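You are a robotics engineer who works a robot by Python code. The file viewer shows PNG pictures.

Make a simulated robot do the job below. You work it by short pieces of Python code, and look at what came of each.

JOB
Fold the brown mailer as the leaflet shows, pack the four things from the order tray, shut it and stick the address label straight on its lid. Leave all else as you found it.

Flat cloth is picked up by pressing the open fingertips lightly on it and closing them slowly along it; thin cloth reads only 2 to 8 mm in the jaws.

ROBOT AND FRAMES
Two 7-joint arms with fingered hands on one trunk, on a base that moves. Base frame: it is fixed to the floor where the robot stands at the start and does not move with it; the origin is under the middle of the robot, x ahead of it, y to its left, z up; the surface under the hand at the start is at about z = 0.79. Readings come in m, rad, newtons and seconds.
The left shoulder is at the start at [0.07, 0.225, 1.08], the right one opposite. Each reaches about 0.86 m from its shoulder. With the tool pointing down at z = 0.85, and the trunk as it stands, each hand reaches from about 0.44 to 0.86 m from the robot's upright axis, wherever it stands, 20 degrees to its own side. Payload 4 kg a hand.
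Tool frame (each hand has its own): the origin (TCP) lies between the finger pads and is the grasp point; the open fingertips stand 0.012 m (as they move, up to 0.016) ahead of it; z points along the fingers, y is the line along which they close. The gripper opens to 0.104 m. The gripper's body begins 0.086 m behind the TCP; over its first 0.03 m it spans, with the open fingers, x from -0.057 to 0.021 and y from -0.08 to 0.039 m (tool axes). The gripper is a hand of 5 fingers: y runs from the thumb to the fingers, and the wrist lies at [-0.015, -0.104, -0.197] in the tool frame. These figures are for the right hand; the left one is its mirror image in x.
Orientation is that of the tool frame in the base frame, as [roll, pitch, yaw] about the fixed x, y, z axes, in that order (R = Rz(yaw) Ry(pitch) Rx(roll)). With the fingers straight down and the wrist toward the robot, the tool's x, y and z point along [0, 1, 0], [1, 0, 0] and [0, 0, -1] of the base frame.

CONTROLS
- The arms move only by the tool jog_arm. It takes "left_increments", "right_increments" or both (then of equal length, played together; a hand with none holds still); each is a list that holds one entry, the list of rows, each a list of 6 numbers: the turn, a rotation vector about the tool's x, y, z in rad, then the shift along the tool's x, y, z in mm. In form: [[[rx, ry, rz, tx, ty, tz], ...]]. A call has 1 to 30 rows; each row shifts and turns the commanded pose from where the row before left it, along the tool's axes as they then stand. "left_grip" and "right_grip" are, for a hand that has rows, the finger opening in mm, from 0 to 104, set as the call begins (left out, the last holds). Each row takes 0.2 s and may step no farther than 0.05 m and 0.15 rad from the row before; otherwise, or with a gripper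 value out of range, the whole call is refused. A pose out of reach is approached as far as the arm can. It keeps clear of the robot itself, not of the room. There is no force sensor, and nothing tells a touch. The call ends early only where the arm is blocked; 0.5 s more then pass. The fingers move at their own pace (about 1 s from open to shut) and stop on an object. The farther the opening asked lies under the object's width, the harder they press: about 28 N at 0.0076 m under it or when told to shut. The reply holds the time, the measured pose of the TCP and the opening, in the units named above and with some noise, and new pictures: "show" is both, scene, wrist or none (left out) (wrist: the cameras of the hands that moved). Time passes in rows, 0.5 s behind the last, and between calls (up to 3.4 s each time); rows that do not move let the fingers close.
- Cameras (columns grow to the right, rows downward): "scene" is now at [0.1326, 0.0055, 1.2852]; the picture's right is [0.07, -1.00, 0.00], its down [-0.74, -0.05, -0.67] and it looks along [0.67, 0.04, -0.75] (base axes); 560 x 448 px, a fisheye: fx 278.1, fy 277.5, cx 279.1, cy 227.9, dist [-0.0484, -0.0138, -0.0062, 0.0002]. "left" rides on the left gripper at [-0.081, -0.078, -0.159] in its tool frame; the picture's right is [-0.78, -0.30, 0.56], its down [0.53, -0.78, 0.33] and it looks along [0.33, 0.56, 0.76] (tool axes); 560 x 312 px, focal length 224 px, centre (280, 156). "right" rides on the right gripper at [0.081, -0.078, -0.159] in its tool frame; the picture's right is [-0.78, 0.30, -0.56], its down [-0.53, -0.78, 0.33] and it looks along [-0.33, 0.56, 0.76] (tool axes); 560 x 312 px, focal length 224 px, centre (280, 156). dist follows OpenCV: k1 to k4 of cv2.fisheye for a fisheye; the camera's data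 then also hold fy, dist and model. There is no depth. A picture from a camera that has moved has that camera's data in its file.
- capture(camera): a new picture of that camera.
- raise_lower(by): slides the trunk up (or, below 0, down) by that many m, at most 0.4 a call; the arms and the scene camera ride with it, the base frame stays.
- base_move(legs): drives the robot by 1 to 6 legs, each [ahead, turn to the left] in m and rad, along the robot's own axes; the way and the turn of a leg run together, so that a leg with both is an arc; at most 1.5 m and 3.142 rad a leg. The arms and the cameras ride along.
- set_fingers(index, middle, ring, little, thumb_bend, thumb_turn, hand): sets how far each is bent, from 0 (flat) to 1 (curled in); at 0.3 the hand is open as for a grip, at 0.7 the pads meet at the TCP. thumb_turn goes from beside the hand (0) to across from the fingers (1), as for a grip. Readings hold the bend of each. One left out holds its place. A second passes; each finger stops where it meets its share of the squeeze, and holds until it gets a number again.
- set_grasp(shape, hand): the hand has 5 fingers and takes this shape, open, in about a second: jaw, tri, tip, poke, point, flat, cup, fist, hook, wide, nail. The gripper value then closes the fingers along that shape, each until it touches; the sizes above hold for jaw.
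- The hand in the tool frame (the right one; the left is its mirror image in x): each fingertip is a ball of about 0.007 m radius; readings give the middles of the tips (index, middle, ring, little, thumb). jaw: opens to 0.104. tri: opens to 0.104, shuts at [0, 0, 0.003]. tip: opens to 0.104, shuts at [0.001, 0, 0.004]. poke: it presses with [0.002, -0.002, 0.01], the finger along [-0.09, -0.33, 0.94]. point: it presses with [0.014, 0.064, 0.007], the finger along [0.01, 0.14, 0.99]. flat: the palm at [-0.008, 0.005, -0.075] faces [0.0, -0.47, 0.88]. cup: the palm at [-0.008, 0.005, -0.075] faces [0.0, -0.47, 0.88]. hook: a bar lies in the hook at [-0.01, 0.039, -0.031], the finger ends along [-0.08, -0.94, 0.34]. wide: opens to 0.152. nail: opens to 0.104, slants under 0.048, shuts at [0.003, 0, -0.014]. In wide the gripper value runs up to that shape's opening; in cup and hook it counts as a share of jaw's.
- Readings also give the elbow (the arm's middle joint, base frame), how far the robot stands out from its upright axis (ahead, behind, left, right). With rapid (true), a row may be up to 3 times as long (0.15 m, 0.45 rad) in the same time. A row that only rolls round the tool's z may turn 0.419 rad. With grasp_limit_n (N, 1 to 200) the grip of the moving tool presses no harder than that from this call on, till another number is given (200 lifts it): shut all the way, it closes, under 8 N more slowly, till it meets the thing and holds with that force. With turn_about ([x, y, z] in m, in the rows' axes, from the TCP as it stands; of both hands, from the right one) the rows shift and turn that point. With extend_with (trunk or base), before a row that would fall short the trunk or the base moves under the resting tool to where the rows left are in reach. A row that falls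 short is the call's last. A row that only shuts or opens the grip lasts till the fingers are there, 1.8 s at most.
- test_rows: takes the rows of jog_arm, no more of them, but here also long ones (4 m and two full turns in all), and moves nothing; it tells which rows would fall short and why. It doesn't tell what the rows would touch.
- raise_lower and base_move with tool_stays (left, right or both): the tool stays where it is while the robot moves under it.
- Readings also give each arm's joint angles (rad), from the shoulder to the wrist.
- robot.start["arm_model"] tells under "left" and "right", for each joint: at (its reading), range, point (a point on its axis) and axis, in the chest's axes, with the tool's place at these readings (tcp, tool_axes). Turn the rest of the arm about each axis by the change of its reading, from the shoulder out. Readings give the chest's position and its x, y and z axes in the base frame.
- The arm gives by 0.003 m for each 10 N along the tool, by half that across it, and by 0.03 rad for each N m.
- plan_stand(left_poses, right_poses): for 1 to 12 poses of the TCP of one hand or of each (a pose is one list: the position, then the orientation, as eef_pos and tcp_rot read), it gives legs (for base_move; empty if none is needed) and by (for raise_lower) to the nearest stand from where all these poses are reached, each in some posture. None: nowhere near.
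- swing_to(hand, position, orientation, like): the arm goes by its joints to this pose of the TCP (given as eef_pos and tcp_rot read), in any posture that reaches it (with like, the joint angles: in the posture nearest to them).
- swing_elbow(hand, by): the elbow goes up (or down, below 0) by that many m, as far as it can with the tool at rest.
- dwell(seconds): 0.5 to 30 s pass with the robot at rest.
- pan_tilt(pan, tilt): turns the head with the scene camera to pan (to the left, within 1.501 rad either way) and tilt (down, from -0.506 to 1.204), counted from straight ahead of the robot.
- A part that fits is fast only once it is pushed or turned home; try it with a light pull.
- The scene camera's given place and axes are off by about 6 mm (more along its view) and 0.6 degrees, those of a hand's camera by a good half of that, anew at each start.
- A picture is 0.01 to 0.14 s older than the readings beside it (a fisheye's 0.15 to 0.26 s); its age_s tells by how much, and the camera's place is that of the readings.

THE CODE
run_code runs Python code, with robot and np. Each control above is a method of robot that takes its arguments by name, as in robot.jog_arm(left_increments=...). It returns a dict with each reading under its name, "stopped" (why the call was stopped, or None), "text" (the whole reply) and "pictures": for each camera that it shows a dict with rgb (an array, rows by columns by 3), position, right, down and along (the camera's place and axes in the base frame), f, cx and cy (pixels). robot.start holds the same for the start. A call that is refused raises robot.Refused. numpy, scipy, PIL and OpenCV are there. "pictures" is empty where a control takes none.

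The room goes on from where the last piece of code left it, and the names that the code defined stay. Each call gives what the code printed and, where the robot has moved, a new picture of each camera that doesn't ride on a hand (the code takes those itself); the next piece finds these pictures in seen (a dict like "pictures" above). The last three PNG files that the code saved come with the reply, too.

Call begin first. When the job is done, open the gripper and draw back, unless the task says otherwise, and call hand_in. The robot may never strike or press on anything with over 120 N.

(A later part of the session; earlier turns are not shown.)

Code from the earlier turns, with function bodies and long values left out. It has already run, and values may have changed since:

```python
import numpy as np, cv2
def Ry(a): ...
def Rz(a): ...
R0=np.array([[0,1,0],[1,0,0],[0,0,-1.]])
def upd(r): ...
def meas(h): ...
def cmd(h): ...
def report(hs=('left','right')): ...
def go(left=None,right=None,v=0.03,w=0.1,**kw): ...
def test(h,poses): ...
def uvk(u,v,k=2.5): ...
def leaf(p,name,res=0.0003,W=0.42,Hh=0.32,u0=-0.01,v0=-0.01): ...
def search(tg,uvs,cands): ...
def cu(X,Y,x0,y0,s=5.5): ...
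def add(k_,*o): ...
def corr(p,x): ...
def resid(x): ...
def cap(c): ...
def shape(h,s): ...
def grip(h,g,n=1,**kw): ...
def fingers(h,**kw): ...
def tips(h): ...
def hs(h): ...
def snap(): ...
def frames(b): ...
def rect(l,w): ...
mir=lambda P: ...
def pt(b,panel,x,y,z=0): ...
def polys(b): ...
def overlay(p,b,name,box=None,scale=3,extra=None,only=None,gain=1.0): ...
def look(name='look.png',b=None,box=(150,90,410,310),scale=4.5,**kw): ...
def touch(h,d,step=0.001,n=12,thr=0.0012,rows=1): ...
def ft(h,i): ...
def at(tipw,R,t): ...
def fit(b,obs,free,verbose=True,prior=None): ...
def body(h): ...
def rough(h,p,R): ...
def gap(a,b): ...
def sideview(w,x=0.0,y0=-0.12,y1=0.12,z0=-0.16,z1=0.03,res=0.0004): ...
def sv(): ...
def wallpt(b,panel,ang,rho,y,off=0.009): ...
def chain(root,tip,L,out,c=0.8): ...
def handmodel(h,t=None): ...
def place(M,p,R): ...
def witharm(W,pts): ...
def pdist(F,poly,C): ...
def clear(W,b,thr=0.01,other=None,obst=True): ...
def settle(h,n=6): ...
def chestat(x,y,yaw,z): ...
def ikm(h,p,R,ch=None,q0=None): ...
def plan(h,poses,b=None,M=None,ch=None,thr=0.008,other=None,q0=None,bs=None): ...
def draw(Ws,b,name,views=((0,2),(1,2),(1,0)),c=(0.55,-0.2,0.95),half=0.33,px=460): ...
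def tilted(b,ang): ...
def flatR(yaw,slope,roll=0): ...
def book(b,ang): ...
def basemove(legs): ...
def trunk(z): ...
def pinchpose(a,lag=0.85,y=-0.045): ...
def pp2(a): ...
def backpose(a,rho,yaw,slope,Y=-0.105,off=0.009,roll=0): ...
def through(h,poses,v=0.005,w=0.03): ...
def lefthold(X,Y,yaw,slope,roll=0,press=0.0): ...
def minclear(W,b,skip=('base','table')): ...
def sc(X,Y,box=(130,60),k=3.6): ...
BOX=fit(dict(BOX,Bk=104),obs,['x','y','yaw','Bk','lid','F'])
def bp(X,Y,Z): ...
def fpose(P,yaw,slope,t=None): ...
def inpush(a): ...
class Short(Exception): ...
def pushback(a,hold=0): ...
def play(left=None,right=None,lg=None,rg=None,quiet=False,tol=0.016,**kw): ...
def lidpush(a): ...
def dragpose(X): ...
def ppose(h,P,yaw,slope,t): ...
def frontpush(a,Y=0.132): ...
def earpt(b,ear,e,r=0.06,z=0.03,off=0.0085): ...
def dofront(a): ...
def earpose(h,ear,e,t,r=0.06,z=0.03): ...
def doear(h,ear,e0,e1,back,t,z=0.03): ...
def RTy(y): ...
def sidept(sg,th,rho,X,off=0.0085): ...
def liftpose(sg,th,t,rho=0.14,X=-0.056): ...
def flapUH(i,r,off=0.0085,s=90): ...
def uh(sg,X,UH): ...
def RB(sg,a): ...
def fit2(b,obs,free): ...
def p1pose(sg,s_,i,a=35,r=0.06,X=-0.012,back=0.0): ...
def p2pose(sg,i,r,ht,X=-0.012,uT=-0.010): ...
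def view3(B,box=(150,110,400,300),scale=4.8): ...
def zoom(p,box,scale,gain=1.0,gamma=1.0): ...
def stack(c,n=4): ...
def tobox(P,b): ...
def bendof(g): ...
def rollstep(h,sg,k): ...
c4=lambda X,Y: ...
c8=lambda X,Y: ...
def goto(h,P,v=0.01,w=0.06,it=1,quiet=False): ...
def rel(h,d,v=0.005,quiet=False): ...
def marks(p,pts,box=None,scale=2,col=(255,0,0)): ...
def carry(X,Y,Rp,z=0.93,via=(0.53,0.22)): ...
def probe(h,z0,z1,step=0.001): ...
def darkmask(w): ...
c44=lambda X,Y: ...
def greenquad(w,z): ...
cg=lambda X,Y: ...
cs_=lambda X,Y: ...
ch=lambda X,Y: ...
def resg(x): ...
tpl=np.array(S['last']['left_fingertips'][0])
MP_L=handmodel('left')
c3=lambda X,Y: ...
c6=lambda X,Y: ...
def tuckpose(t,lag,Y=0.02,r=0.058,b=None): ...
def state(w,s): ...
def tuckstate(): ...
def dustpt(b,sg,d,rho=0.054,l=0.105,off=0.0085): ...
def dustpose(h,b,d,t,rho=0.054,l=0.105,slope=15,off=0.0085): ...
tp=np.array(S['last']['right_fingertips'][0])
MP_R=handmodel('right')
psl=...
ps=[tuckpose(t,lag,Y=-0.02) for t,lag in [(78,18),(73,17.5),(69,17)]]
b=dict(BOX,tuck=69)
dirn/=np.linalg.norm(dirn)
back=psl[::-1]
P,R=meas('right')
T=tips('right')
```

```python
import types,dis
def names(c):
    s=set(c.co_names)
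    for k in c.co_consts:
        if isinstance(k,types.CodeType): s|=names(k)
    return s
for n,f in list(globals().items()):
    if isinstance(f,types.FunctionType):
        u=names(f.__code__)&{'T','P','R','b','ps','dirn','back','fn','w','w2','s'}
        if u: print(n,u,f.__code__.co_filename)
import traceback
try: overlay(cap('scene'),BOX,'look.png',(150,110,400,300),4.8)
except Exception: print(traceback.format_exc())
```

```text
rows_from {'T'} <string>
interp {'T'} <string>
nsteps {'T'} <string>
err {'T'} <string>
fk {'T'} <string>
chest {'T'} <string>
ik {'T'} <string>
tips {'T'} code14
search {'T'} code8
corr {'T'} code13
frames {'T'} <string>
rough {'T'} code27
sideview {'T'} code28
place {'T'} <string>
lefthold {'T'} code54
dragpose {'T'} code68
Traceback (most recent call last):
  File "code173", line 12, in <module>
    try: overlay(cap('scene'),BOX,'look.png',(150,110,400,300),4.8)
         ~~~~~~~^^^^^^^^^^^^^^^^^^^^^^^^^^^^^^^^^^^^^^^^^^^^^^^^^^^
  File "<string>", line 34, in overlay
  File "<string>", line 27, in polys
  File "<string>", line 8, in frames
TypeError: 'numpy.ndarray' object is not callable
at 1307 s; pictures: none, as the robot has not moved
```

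```python
import io
o=io.StringIO(); dis.dis(frames,file=o); L=o.getvalue().split('\n')
print('\n'.join(l for l in L if l.strip())[:9000])
```

```text
BINARY_SUBSCR
               LOAD_FAST                0 (b)
               LOAD_CONST               5 ('y')
               BINARY_SUBSCR
               LOAD_FAST                0 (b)
               LOAD_CONST               6 ('z')
               BINARY_SUBSCR
               BUILD_TUPLE              3
               CALL                     2
               STORE_FAST               1 (W)
               LOAD_CONST               7 ('base')
               LOAD_FAST                1 (W)
               BUILD_MAP                1
               STORE_DEREF              5 (f)
   9           LOAD_FAST                5 (f)
               BUILD_TUPLE              1
               LOAD_CONST               8 (<code object ch at 0x7f40d5747210, file "<string>", line 9>)
               MAKE_FUNCTION
               SET_FUNCTION_ATTRIBUTE   8 (closure)
               STORE_FAST               2 (ch)
  10           LOAD_FAST                2 (ch)
               PUSH_NULL
               LOAD_CONST               7 ('base')
               LOAD_GLOBAL              8 (A_)
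               UNARY_NEGATIVE
               LOAD_CONST               9 (0)
               LOAD_CONST               9 (0)
               BUILD_TUPLE              3
               LOAD_CONST              10 (180)
               LOAD_FAST                0 (b)
               LOAD_CONST              11 ('F')
               BINARY_SUBSCR
               CALL                     4
               LOAD_DEREF               5 (f)
               LOAD_CONST              11 ('F')
               STORE_SUBSCR
               LOAD_FAST                2 (ch)
               PUSH_NULL
               LOAD_CONST               7 ('base')
               LOAD_GLOBAL              8 (A_)
               LOAD_CONST               9 (0)
               LOAD_CONST               9 (0)
               BUILD_TUPLE              3
               LOAD_CONST               9 (0)
               LOAD_FAST                0 (b)
               LOAD_CONST              12 ('Bk')
               BINARY_SUBSCR
               CALL                     4
               LOAD_DEREF               5 (f)
               LOAD_CONST              12 ('Bk')
               STORE_SUBSCR
  11           LOAD_FAST                2 (ch)
               PUSH_NULL
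               LOAD_CONST              11 ('F')
               LOAD_CONST              13 ((0, -0.125, 0))
               LOAD_CONST              14 (-90)
               LOAD_FAST                0 (b)
               LOAD_CONST              15 ('eFL')
               BINARY_SUBSCR
               CALL                     4
               LOAD_DEREF               5 (f)
               LOAD_CONST              15 ('eFL')
               STORE_SUBSCR
               LOAD_FAST                2 (ch)
               PUSH_NULL
               LOAD_CONST              11 ('F')
               LOAD_CONST              16 ((0, 0.125, 0))
               LOAD_CONST              17 (90)
               LOAD_FAST                0 (b)
               LOAD_CONST              18 ('eFR')
               BINARY_SUBSCR
               CALL                     4
               LOAD_DEREF               5 (f)
               LOAD_CONST              18 ('eFR')
               STORE_SUBSCR
  12           LOAD_FAST                2 (ch)
               PUSH_NULL
               LOAD_CONST              12 ('Bk')
               LOAD_CONST              16 ((0, 0.125, 0))
               LOAD_CONST              17 (90)
               LOAD_FAST                0 (b)
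               LOAD_CONST              19 ('eBL')
               BINARY_SUBSCR
               CALL                     4
               LOAD_DEREF               5 (f)
               LOAD_CONST              19 ('eBL')
               STORE_SUBSCR
               LOAD_FAST                2 (ch)
               PUSH_NULL
               LOAD_CONST              12 ('Bk')
               LOAD_CONST              13 ((0, -0.125, 0))
               LOAD_CONST              14 (-90)
               LOAD_FAST                0 (b)
               LOAD_CONST              20 ('eBR')
               BINARY_SUBSCR
               CALL                     4
               LOAD_DEREF               5 (f)
               LOAD_CONST              20 ('eBR')
               STORE_SUBSCR
  13           LOAD_FAST                2 (ch)
               PUSH_NULL
               LOAD_CONST              12 ('Bk')
               LOAD_CONST              21 ((0.084, 0, 0))
               LOAD_CONST               9 (0)
               LOAD_FAST                0 (b)
               LOAD_CONST              22 ('lid')
               BINARY_SUBSCR
               CALL                     4
               LOAD_DEREF               5 (f)
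               LOAD_CONST              22 ('lid')
               STORE_SUBSCR
               LOAD_FAST                2 (ch)
               PUSH_NULL
               LOAD_CONST              22 ('lid')
               LOAD_CONST              23 ((0.158, 0, 0))
               LOAD_CONST               9 (0)
               LOAD_FAST                0 (b)
               LOAD_CONST              24 ('tuck')
               BINARY_SUBSCR
               CALL                     4
               LOAD_DEREF               5 (f)
               LOAD_CONST              24 ('tuck')
               STORE_SUBSCR
  14           LOAD_FAST                2 (ch)
               PUSH_NULL
               LOAD_CONST              22 ('lid')
               LOAD_CONST              25 ((0, 0.118, 0))
               LOAD_CONST              17 (90)
               LOAD_FAST                0 (b)
               LOAD_CONST              26 ('dL')
               BINARY_SUBSCR
               CALL                     4
               LOAD_DEREF               5 (f)
               LOAD_CONST              26 ('dL')
               STORE_SUBSCR
               LOAD_FAST                2 (ch)
               PUSH_NULL
               LOAD_CONST              22 ('lid')
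               LOAD_CONST              27 ((0, -0.118, 0))
               LOAD_CONST              14 (-90)
               LOAD_FAST                0 (b)
               LOAD_CONST              28 ('dR')
               BINARY_SUBSCR
               CALL                     4
               LOAD_DEREF               5 (f)
               LOAD_CONST              28 ('dR')
               STORE_SUBSCR
  15           LOAD_CONST              29 ((('L', 1), ('R', -1)))
               GET_ITER
       L1:     FOR_ITER                99 (to L2)
               UNPACK_SEQUENCE          2
               STORE_FAST_STORE_FAST   52 (s, sg)
  16           LOAD_FAST                2 (ch)
               PUSH_NULL
               LOAD_CONST               7 ('base')
               LOAD_CONST               9 (0)
               LOAD_FAST                4 (sg)
               LOAD_GLOBAL             10 (B_)
               BINARY_OP                5 (*)
               LOAD_CONST               9 (0)
               BUILD_TUPLE              3
               LOAD_CONST              17 (90)
               LOAD_FAST                4 (sg)
               BINARY_OP                5 (*)
               LOAD_FAST                0 (b)
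               LOAD_CONST              30 ('s')
               LOAD_FAST                3 (s)
               BINARY_OP                0 (+)
               BINARY_SUBSCR
               CALL                     4
               LOAD_DEREF               5 (f)
               LOAD_CONST              30 ('s')
               LOAD_FAST                3 (s)
               BINARY_OP                0 (+)
               STORE_SUBSCR
               LOAD_FAST                2 (ch)
               PUSH_NULL
               LOAD_CONST              30 ('s')
               LOAD_FAST                3 (s)
               BINARY_OP                0 (+)
               LOAD_CONST              31 ((0.083, 0, 0))
               LOAD_CONST               9 (0)
               LOAD_FAST                0 (b)
               LOAD_CONST              32 ('i')
at 1307 s; pictures: none, as the robot has not moved
```

```python
def T(R=None,p=(0,0,0)):
    M=np.eye(4)
    if R is not None: M[:3,:3]=R
    M[:3,3]=p; return M
print(pt(BOX,'tuck',0.076,0,0),'expect [ 0.5481 -0.1949  1.0648]')
def tipt(h):
    P_,R_=meas(h); return (tips(h)-P_)@R_
upd(robot.dwell(seconds=0.5))
print(tipt('left')[0],tipt('right')[0],hs('left'),hs('right'))
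w,w2,s=view3(BOX)
```

```text
[ 0.5481 -0.1949  1.0648] expect [ 0.5481 -0.1949  1.0648]
fingers 0.0472 [0.03, 1.0, 1.0, 1.0, 0.98, 0.88] 
   [[-0.0102, 0.0919, -0.0202], [0.01, -0.0074, -0.0569], [0.0253, -0.0096, -0.0633], [0.0367, -0.0094, -0.0673], [-0.017, 0.03, -0.0274]]
fingers 0.0521 [0.0, 1.0, 1.0, 1.0, 0.99, 0.88] 
   [[0.0093, 0.0971, -0.0248], [-0.0097, -0.0071, -0.0571], [-0.0251, -0.0083, -0.0626], [-0.0367, -0.0102, -0.0658], [0.0181, 0.0309, -0.0268]]
[-0.0102  0.0919 -0.0202] [ 0.0093  0.0971 -0.0248] None None
at 1307 s; pictures: scene, w.png, look.png
```

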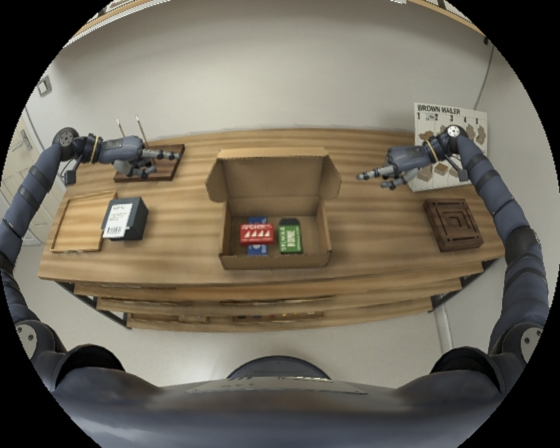

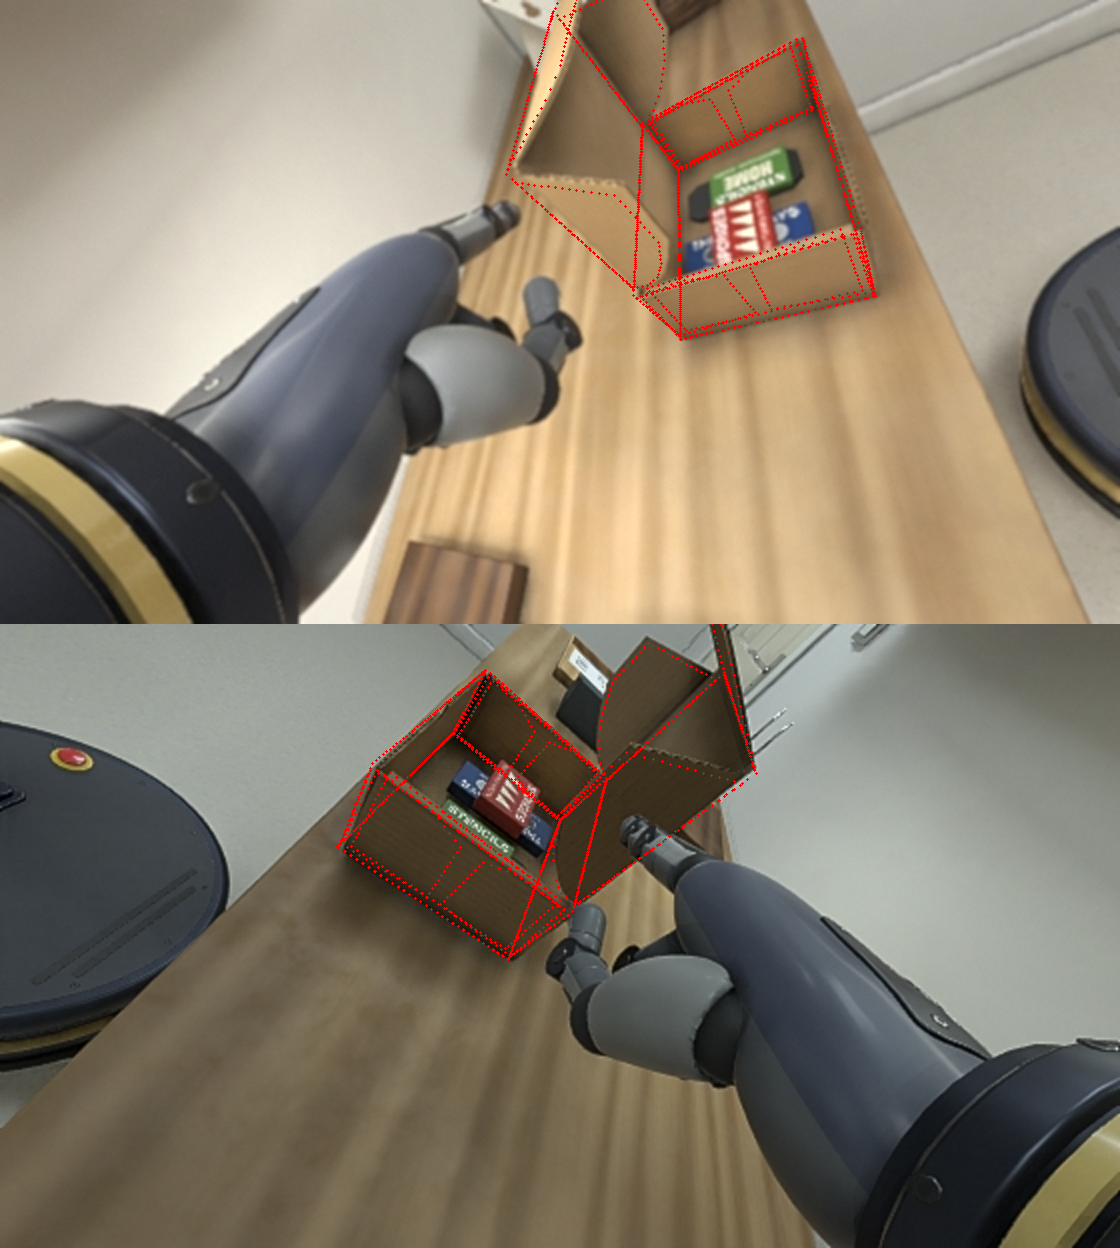

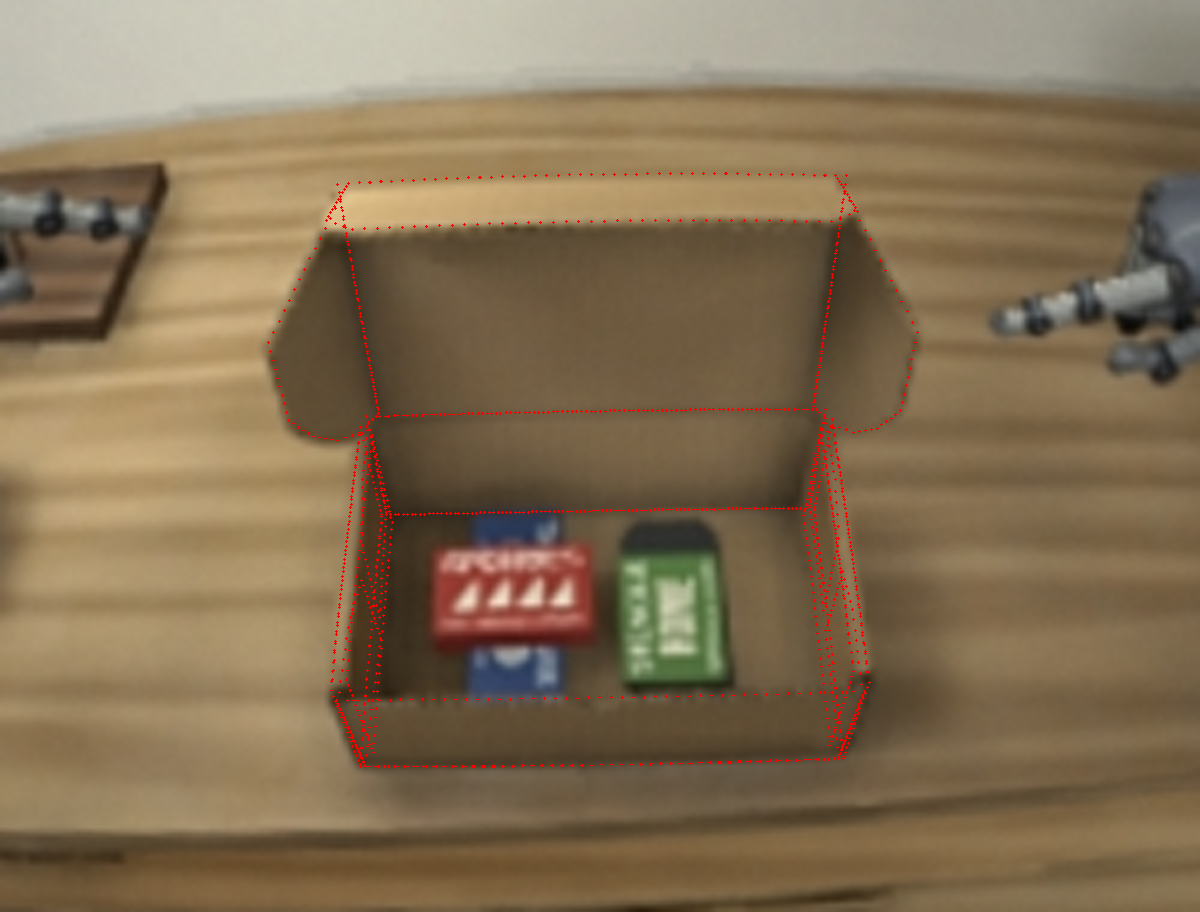

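```python
fingers('right',index=0.1); fingers('right',index=0.05); settle('right'); fingers('left',index=0.05); settle('left')
tp=tipt('right')[0]; tpl=tipt('left')[0]; print(tp,tpl)
RHO,LL=0.042,0.115
def lidb(phi,**k): return dict(BOX,lid=phi-(BOX['Bk']-90),**k)
def dp(h,phi,d,off=0.0085,slope=15,rho=None,l=None):
    return dustpose(h,lidb(phi),d,tp if h=='right' else tpl,rho or RHO,l or LL,slope,off)
phi0=BOX['Bk']-90+BOX['lid']
seq=[(phi0,68,0.035),(phi0,68,0.0085),(phi0,98,0.0085),(20,98,0.0085),(40,98,0.0085),(60,98,0.0085)]
for h in ('left','right'):
    ps=[dp(h,p_,d,o_) for p_,d,o_ in seq]
    print(test(h,ps))
    plan(h,ps,bs=[lidb(p_,dL=d,dR=d) for p_,d,o_ in seq],M=MP_L if h=='left' else MP_R,thr=0.01)
```

```text
[ 0.0112  0.0911 -0.0188] [-0.0102  0.0919 -0.0202]
every row is in reach
left fingertips at the last pose, as now bent (base frame): [[0.489, -0.073, 0.895], [0.498, 0.034, 0.909], [0.513, 0.039, 0.915], [0.524, 0.042, 0.918], [0.475, -0.012, 0.888]]
0 [0.604 0.055 0.951] ik 0.0 [ 1.05  0.86 -1.01  1.2   2.06 -1.35 -1.38] []
1 [0.594 0.031 0.952] ik 0.0 [ 1.03  0.87 -1.02  1.29  2.05 -1.3  -1.31] [(-0.3, 'indextip', 'dL'), (4.4, 'index', 'dL')]
2 [0.577 0.01  0.952] ik 0.0 [ 0.98  0.93 -1.03  1.48  2.   -1.13 -1.14] [(0.2, 'indextip', 'dL'), (5.5, 'index', 'dL')]
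3 [0.533 0.012 0.928] ik 0.0 [ 0.87  1.04 -1.03  1.65  2.   -1.03 -1.14] [(0.3, 'indextip', 'dL'), (5.2, 'index', 'dL')]
4 [0.506 0.013 0.896] ik 0.0 [ 0.78  1.08 -1.05  1.71  2.   -0.94 -1.18] [(0.3, 'indextip', 'dL'), (4.9, 'index', 'dL')]
5 [0.491 0.013 0.855] ik 0.0 [ 0.7   1.07 -1.07  1.69  2.   -0.88 -1.26] [(0.3, 'indextip', 'dL'), (4.7, 'index', 'dL')]
every row is in reach
right fingertips at the last pose, as now bent (base frame): [[0.482, -0.314, 0.895], [0.486, -0.42, 0.911], [0.5, -0.425, 0.916], [0.512, -0.429, 0.919], [0.466, -0.372, 0.89]]
0 [ 0.59  -0.447  0.953] ik 0.0 [ 1.06  0.78 -0.98  1.14  2.01 -1.4  -1.38] []
1 [ 0.58  -0.422  0.954] ik 0.0 [ 1.04  0.79 -0.99  1.24  2.   -1.34 -1.31] [(0.4, 'indextip', 'dR'), (5.0, 'index', 'dR')]
2 [ 0.565 -0.401  0.954] ik 0.0 [ 0.99  0.85 -0.99  1.43  1.96 -1.19 -1.14] [(-0.1, 'indextip', 'dR'), (5.1, 'index', 'dR')]
3 [ 0.521 -0.4    0.93 ] ik 0.0 [ 0.87  0.96 -0.99  1.6   1.96 -1.09 -1.13] [(-0.1, 'indextip', 'dR'), (4.7, 'index', 'dR')]
4 [ 0.494 -0.399  0.897] ik 0.0 [ 0.78  1.   -1.    1.67  1.95 -1.01 -1.17] [(-0.0, 'indextip', 'dR'), (4.5, 'index', 'dR')]
5 [ 0.479 -0.399  0.857] ik 0.0 [ 0.7   1.   -1.02  1.65  1.94 -0.94 -1.24] [(-0.0, 'indextip', 'dR'), (4.3, 'index', 'dR')]
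at 1313 s; pictures: scene
```

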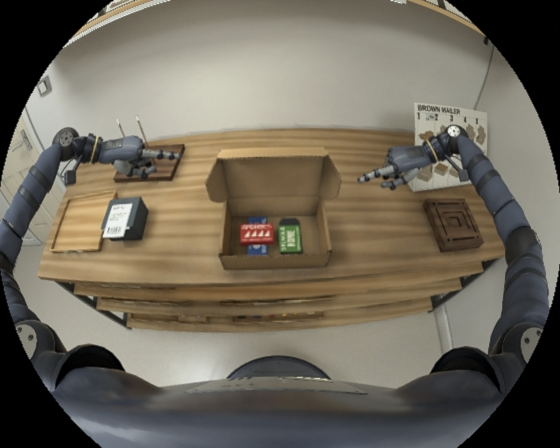

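```python
go(left=dp('left',phi0,68,0.035),right=dp('right',phi0,68,0.035),v=0.012,w=0.06)
go(left=dp('left',phi0,68,0.012),right=dp('right',phi0,68,0.012),v=0.005,w=0.06)
ds=np.linspace(68,97,11)
play(left=[dp('left',phi0,d) for d in ds],right=[dp('right',phi0,d) for d in ds],quiet=True)
report()
def tipbox(b=None):
    for h in ('left','right'):
        q=tobox(tips(h)[0],b or BOX); print(h,'tip box',np.round(q,4),'tool',np.round(tipt(h)[0],4))
tipbox()
w,w2,s=view3(lidb(phi0,dL=97,dR=97))
```

```text
left p [0.6019 0.0548 0.9504] err mm [-2.4 -0.1 -1. ] deg [-0.2 -0.2 -0. ] w 0.0472 q [ 1.05  0.87 -1.02  1.2   2.07 -1.35 -1.38]
right p [ 0.5866 -0.4475  0.9534] err mm [-2.9 -0.2  0.5] deg [-0.3 -0.2  0. ] w 0.0457 q [ 1.06  0.78 -0.97  1.14  2.   -1.4  -1.38]
left p [0.5945 0.0352 0.9522] err mm [-0.5  1.4  0.3] deg [-0.  -0.2  0.1] w 0.0472 q [ 1.03  0.87 -1.02  1.28  2.05 -1.3  -1.32]
right p [ 0.5809 -0.4268  0.9531] err mm [-0.7 -1.  -0.4] deg [-0.4 -0.   0. ] w 0.0457 q [ 1.03  0.78 -0.97  1.23  1.99 -1.36 -1.31]
left p [0.5765 0.0115 0.9525] err mm [-0.9  0.3  0. ] deg [-0.4  0.   0.1] w 0.05 q [ 1.01  0.94 -1.06  1.48  2.03 -1.13 -1.16]
right p [ 0.5656 -0.401   0.9545] err mm [0.2 1.2 0.5] deg [ 0.3 -0.   0.1] w 0.0457 q [ 0.98  0.84 -0.96  1.42  1.95 -1.21 -1.14]
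left tip box [0.0517 0.1192 0.2061] tool [-0.0108  0.0954 -0.0237]
right tip box [ 0.0522 -0.1206  0.201 ] tool [ 0.0117  0.0905 -0.0177]
at 1319 s; pictures: scene, w.png, look.png
```

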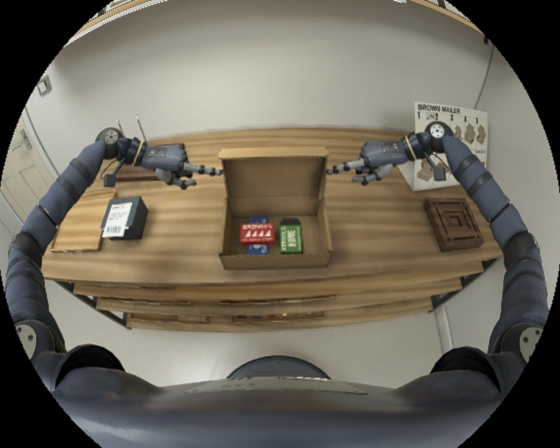

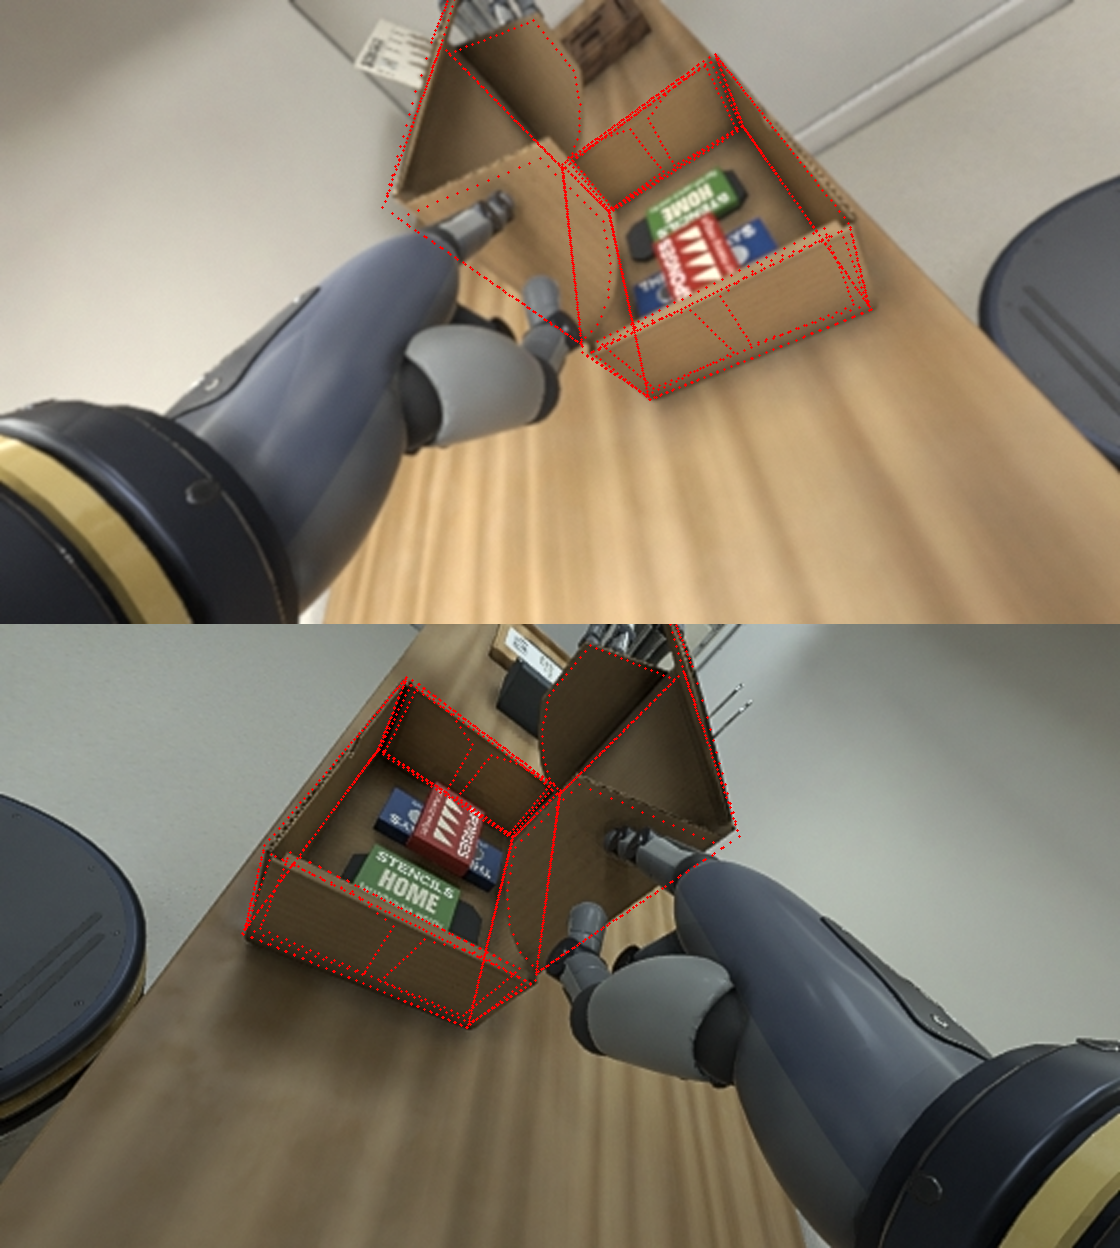

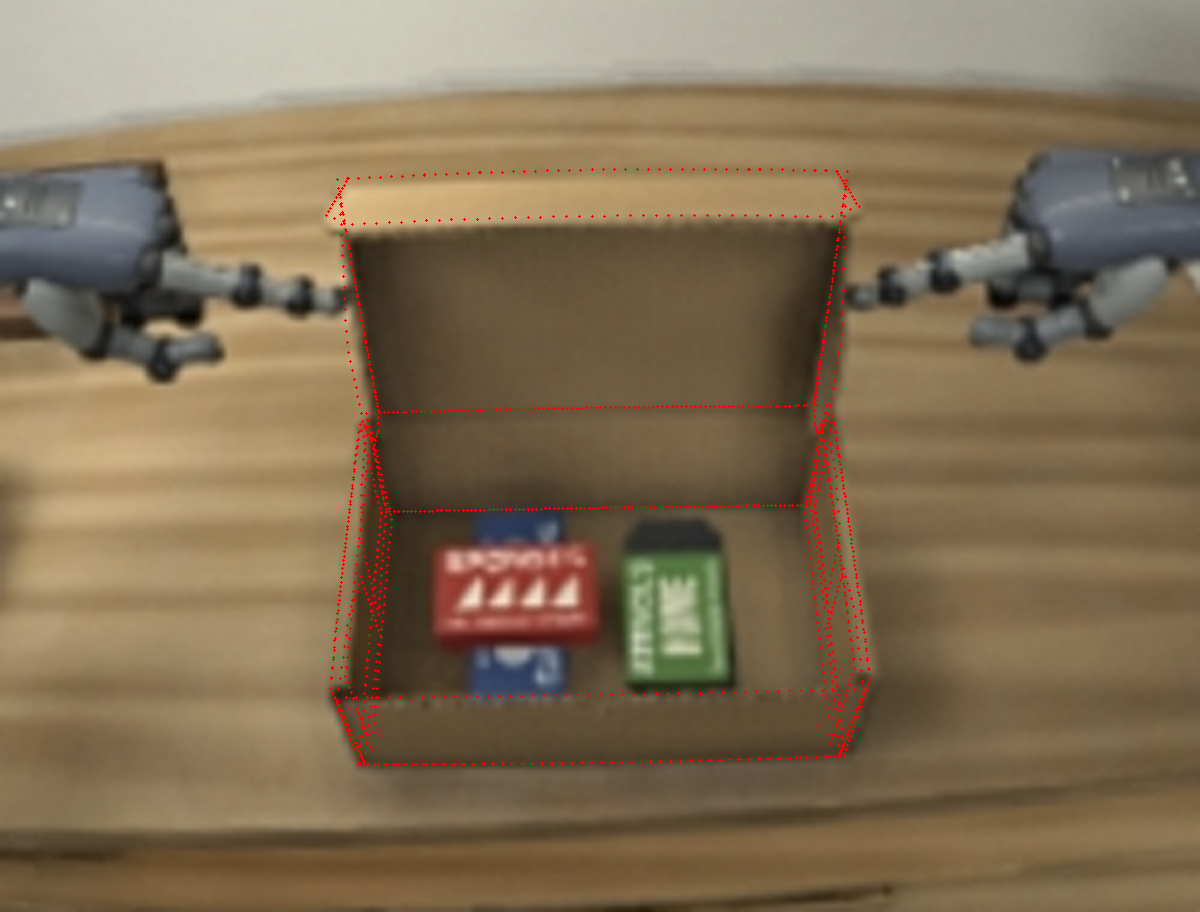

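```python
ph=np.linspace(phi0,22,14)[1:]
play(left=[dp('left',p_,97) for p_ in ph],right=[dp('right',p_,98) for p_ in ph],quiet=True)
report(); tipbox()
w,w2,s=view3(lidb(22,dL=97,dR=97))
```

```text
left p [0.5282 0.0124 0.9264] err mm [-1.6 -0.3  0.8] deg [0.  0.  0.1] w 0.0528 q [ 0.89  1.05 -1.06  1.66  2.02 -1.02 -1.14]
right p [ 0.5167 -0.4003  0.9269] err mm [-0.9 -0.4 -0.2] deg [-0.1 -0.  -0.3] w 0.0451 q [ 0.86  0.96 -0.98  1.62  1.94 -1.09 -1.12]
left tip box [0.0043 0.116  0.1821] tool [-0.0103  0.0983 -0.0258]
right tip box [ 0.0026 -0.122   0.1729] tool [ 0.013   0.0895 -0.0179]
at 1322 s; pictures: scene, w.png, look.png
```

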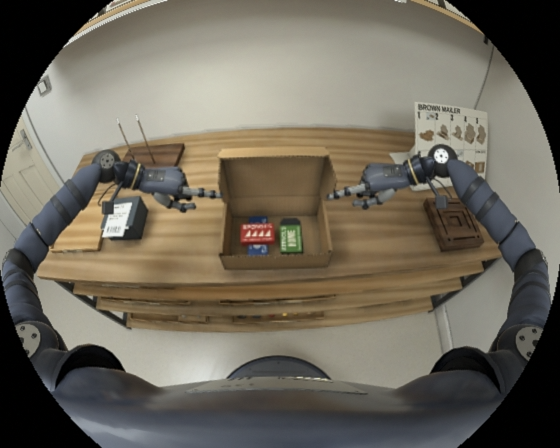

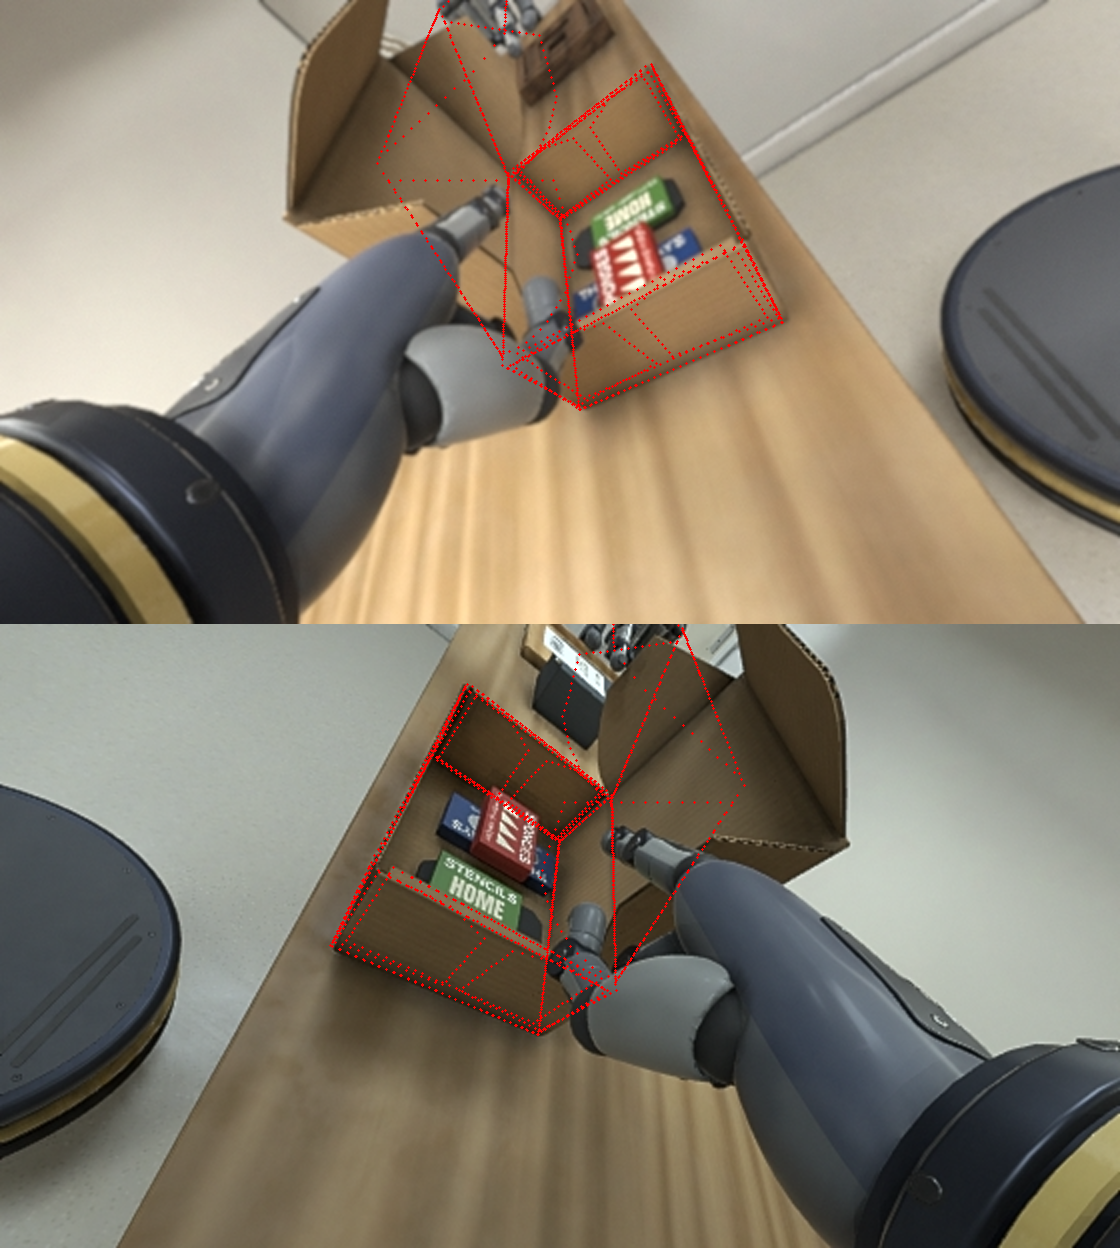

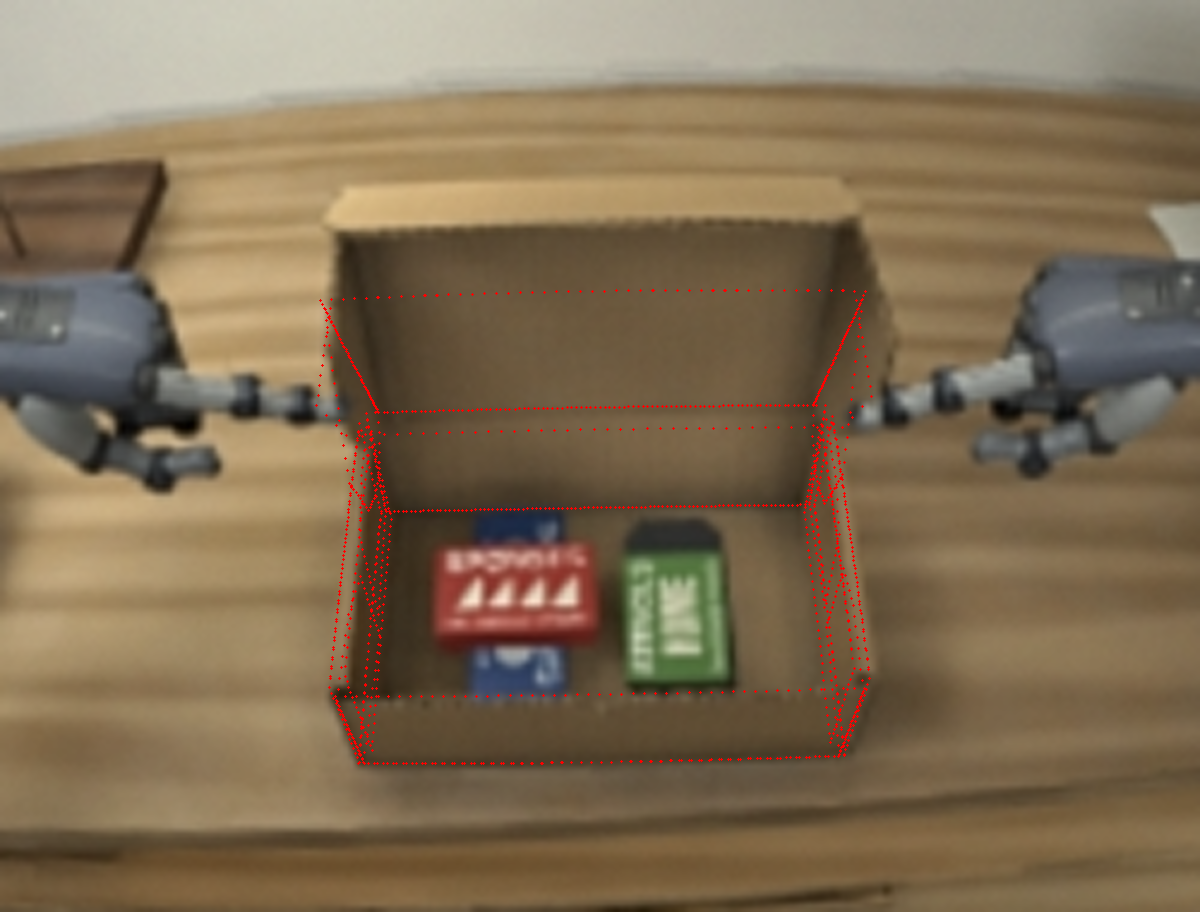

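```python
def both_rel(dl,dr,v=0.006):
    a=cmd('left'); c=cmd('right')
    go(left=(a[0]+np.array(dl),a[1]),right=(c[0]+np.array(dr),c[1]),v=v)
both_rel((-0.012,0.02,0),(-0.012,-0.02,0))
both_rel((0.01,0.07,0.04),(0.01,-0.07,0.04),0.012)
TH={}
for tb,tt in [(0.3,1.0),(0.3,0.5),(0.3,0.0),(0.0,0.0),(0.0,0.5),(0.5,0.5),(0.5,0.0),(0.15,0.25)]:
    fingers('right',thumb_bend=tb,thumb_turn=tt); settle('right')
    TH[(tb,tt)]=tipt('right')[4]; print(tb,tt,np.round(TH[(tb,tt)],4))
print(flatR(90,15))
w,w2,s=view3(BOX)
```

```text
left p [0.5172 0.0324 0.9264] err mm [-0.6 -0.3  0.8] deg [0.1 0.  0.1] w 0.0525 q [ 0.85  1.11 -1.03  1.68  2.05 -1.03 -1.19]
right p [ 0.5056 -0.4205  0.9267] err mm [ 0.  -0.6 -0.4] deg [-0.1 -0.  -0.1] w 0.0451 q [ 0.83  1.02 -0.96  1.64  1.98 -1.1  -1.16]
left p [0.5262 0.1036 0.9661] err mm [-1.6  0.9  0.5] deg [0.1 0.  0.1] w 0.0525 q [ 0.92  1.2  -1.    1.57  2.18 -1.2  -1.3 ]
right p [ 0.5166 -0.4891  0.9673] err mm [1.  0.8 0.2] deg [-0.1 -0.  -0.3] w 0.0451 q [ 0.9   1.09 -0.91  1.51  2.09 -1.27 -1.26]
0.3 1.0 [ 0.     -0.0587  0.0005]
0.3 0.5 [ 0.0713 -0.0555 -0.0209]
0.3 0.0 [ 0.1088 -0.0289 -0.081 ]
0.0 0.0 [ 0.1069 -0.0452 -0.0886]
0.0 0.5 [ 0.0717 -0.0743 -0.0327]
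0.5 0.5 [ 0.0688 -0.0309 -0.0182]
0.5 0.0 [ 0.0996 -0.0056 -0.0693]
0.15 0.25 [ 0.0962 -0.0552 -0.0531]
[[-1.      0.      0.    ]
 [ 0.      0.9744  0.225 ]
 [ 0.      0.225  -0.9744]]
at 1344 s; pictures: scene, w.png, look.png
```

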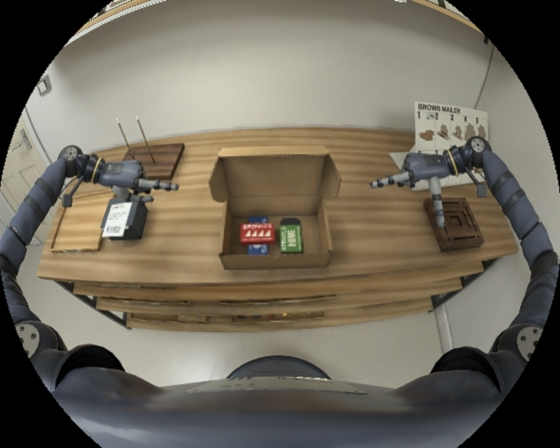

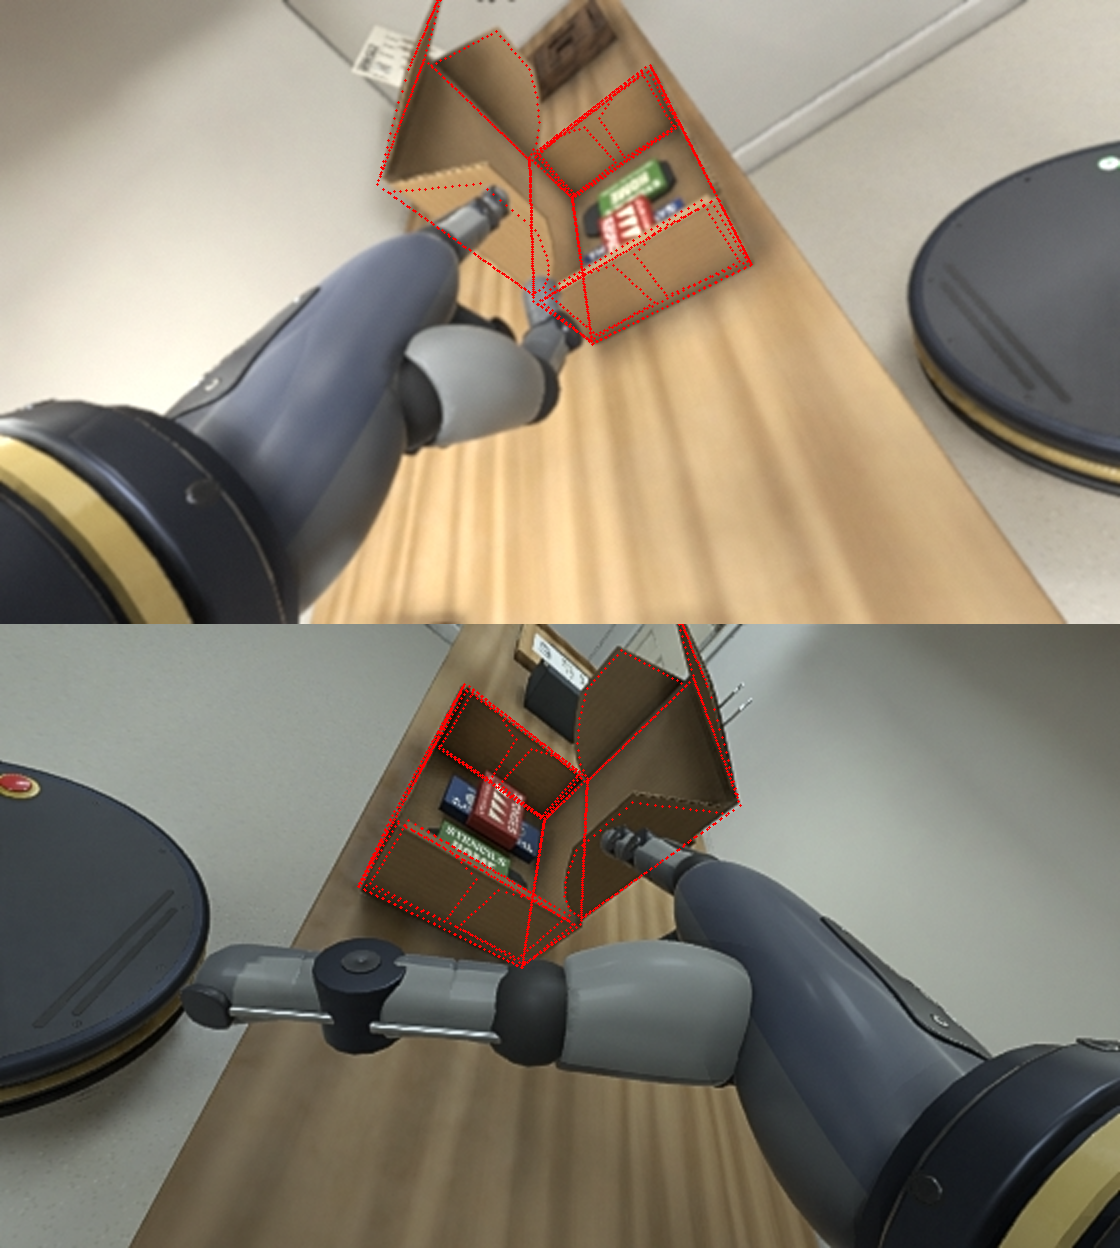

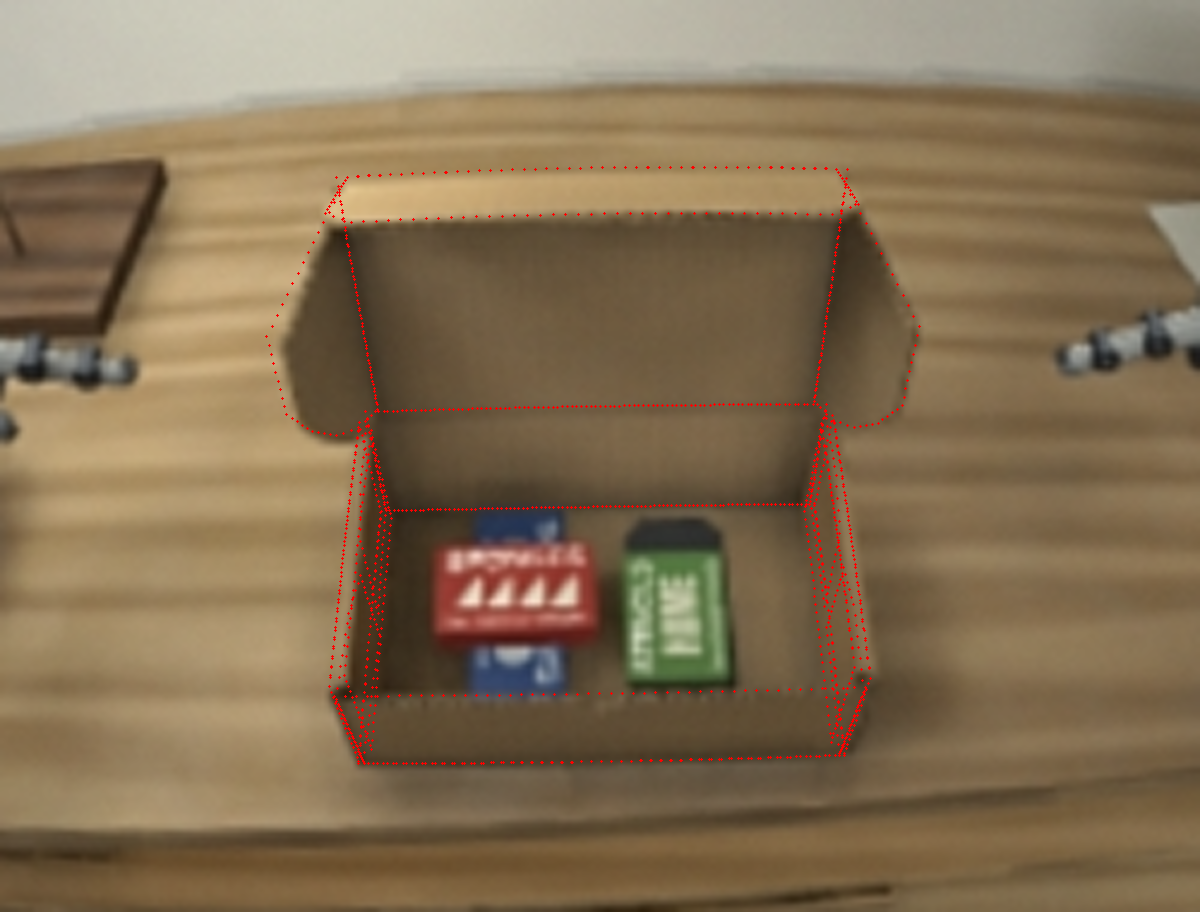

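```python
for tb,tt in [(0.7,0.5),(0.85,0.5),(0.7,0.35),(0.7,0.65),(0.8,0.6),(0.75,0.55)]:
    fingers('right',thumb_bend=tb,thumb_turn=tt); settle('right')
    TH[(tb,tt)]=tipt('right')[4]; print(tb,tt,np.round(TH[(tb,tt)],4))
print(type(MP_R),len(MP_R))
for m in MP_R: print(m if len(str(m))<200 else str(m)[:200])
for h in ('left','right'): print([np.round(j['range'],2) for j in robot.start['arm_model'][h]['joints']] if 'joints' in robot.start['arm_model'][h] else robot.start['arm_model'][h].keys())
w,w2,s=view3(None,(150,110,480,300),3.6)
```

```text
0.7 0.5 [ 0.058  -0.0055 -0.0136]
0.85 0.5 [ 0.0448  0.0208 -0.0219]
0.7 0.35 [ 0.0694  0.0031 -0.0258]
0.7 0.65 [ 0.0414 -0.0065 -0.0043]
0.8 0.6 [ 0.0443  0.0024 -0.0084]
0.75 0.55 [ 0.0512  0.0001 -0.011 ]
<class 'tuple'> 2
[[-0.015  -0.104  -0.197   0.046 ]
 [-0.015  -0.076  -0.16    0.036 ]
 [-0.015  -0.06   -0.139   0.034 ]
 [ 0.085  -0.085  -0.168   0.024 ]
 [ 0.055  -0.082  -0.165   0.012 ]
 [ 0.03   -0.08   -0.162 
['wrist', 'flange', 'flange', 'cam', 'cam', 'cam', 'palm', 'palm', 'palm', 'palm', 'palm', 'palm', 'palm', 'palm', 'palm', 'palm', 'palm', 'palm', 'palm', 'palm', 'palm', 'palm', 'palm', 'palm', 'inde
dict_keys(['at', 'range', 'point', 'axis', 'slides', 'tcp', 'tool_axes'])
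dict_keys(['at', 'range', 'point', 'axis', 'slides', 'tcp', 'tool_axes'])
at 1358 s; pictures: scene, w.png, look.png
```

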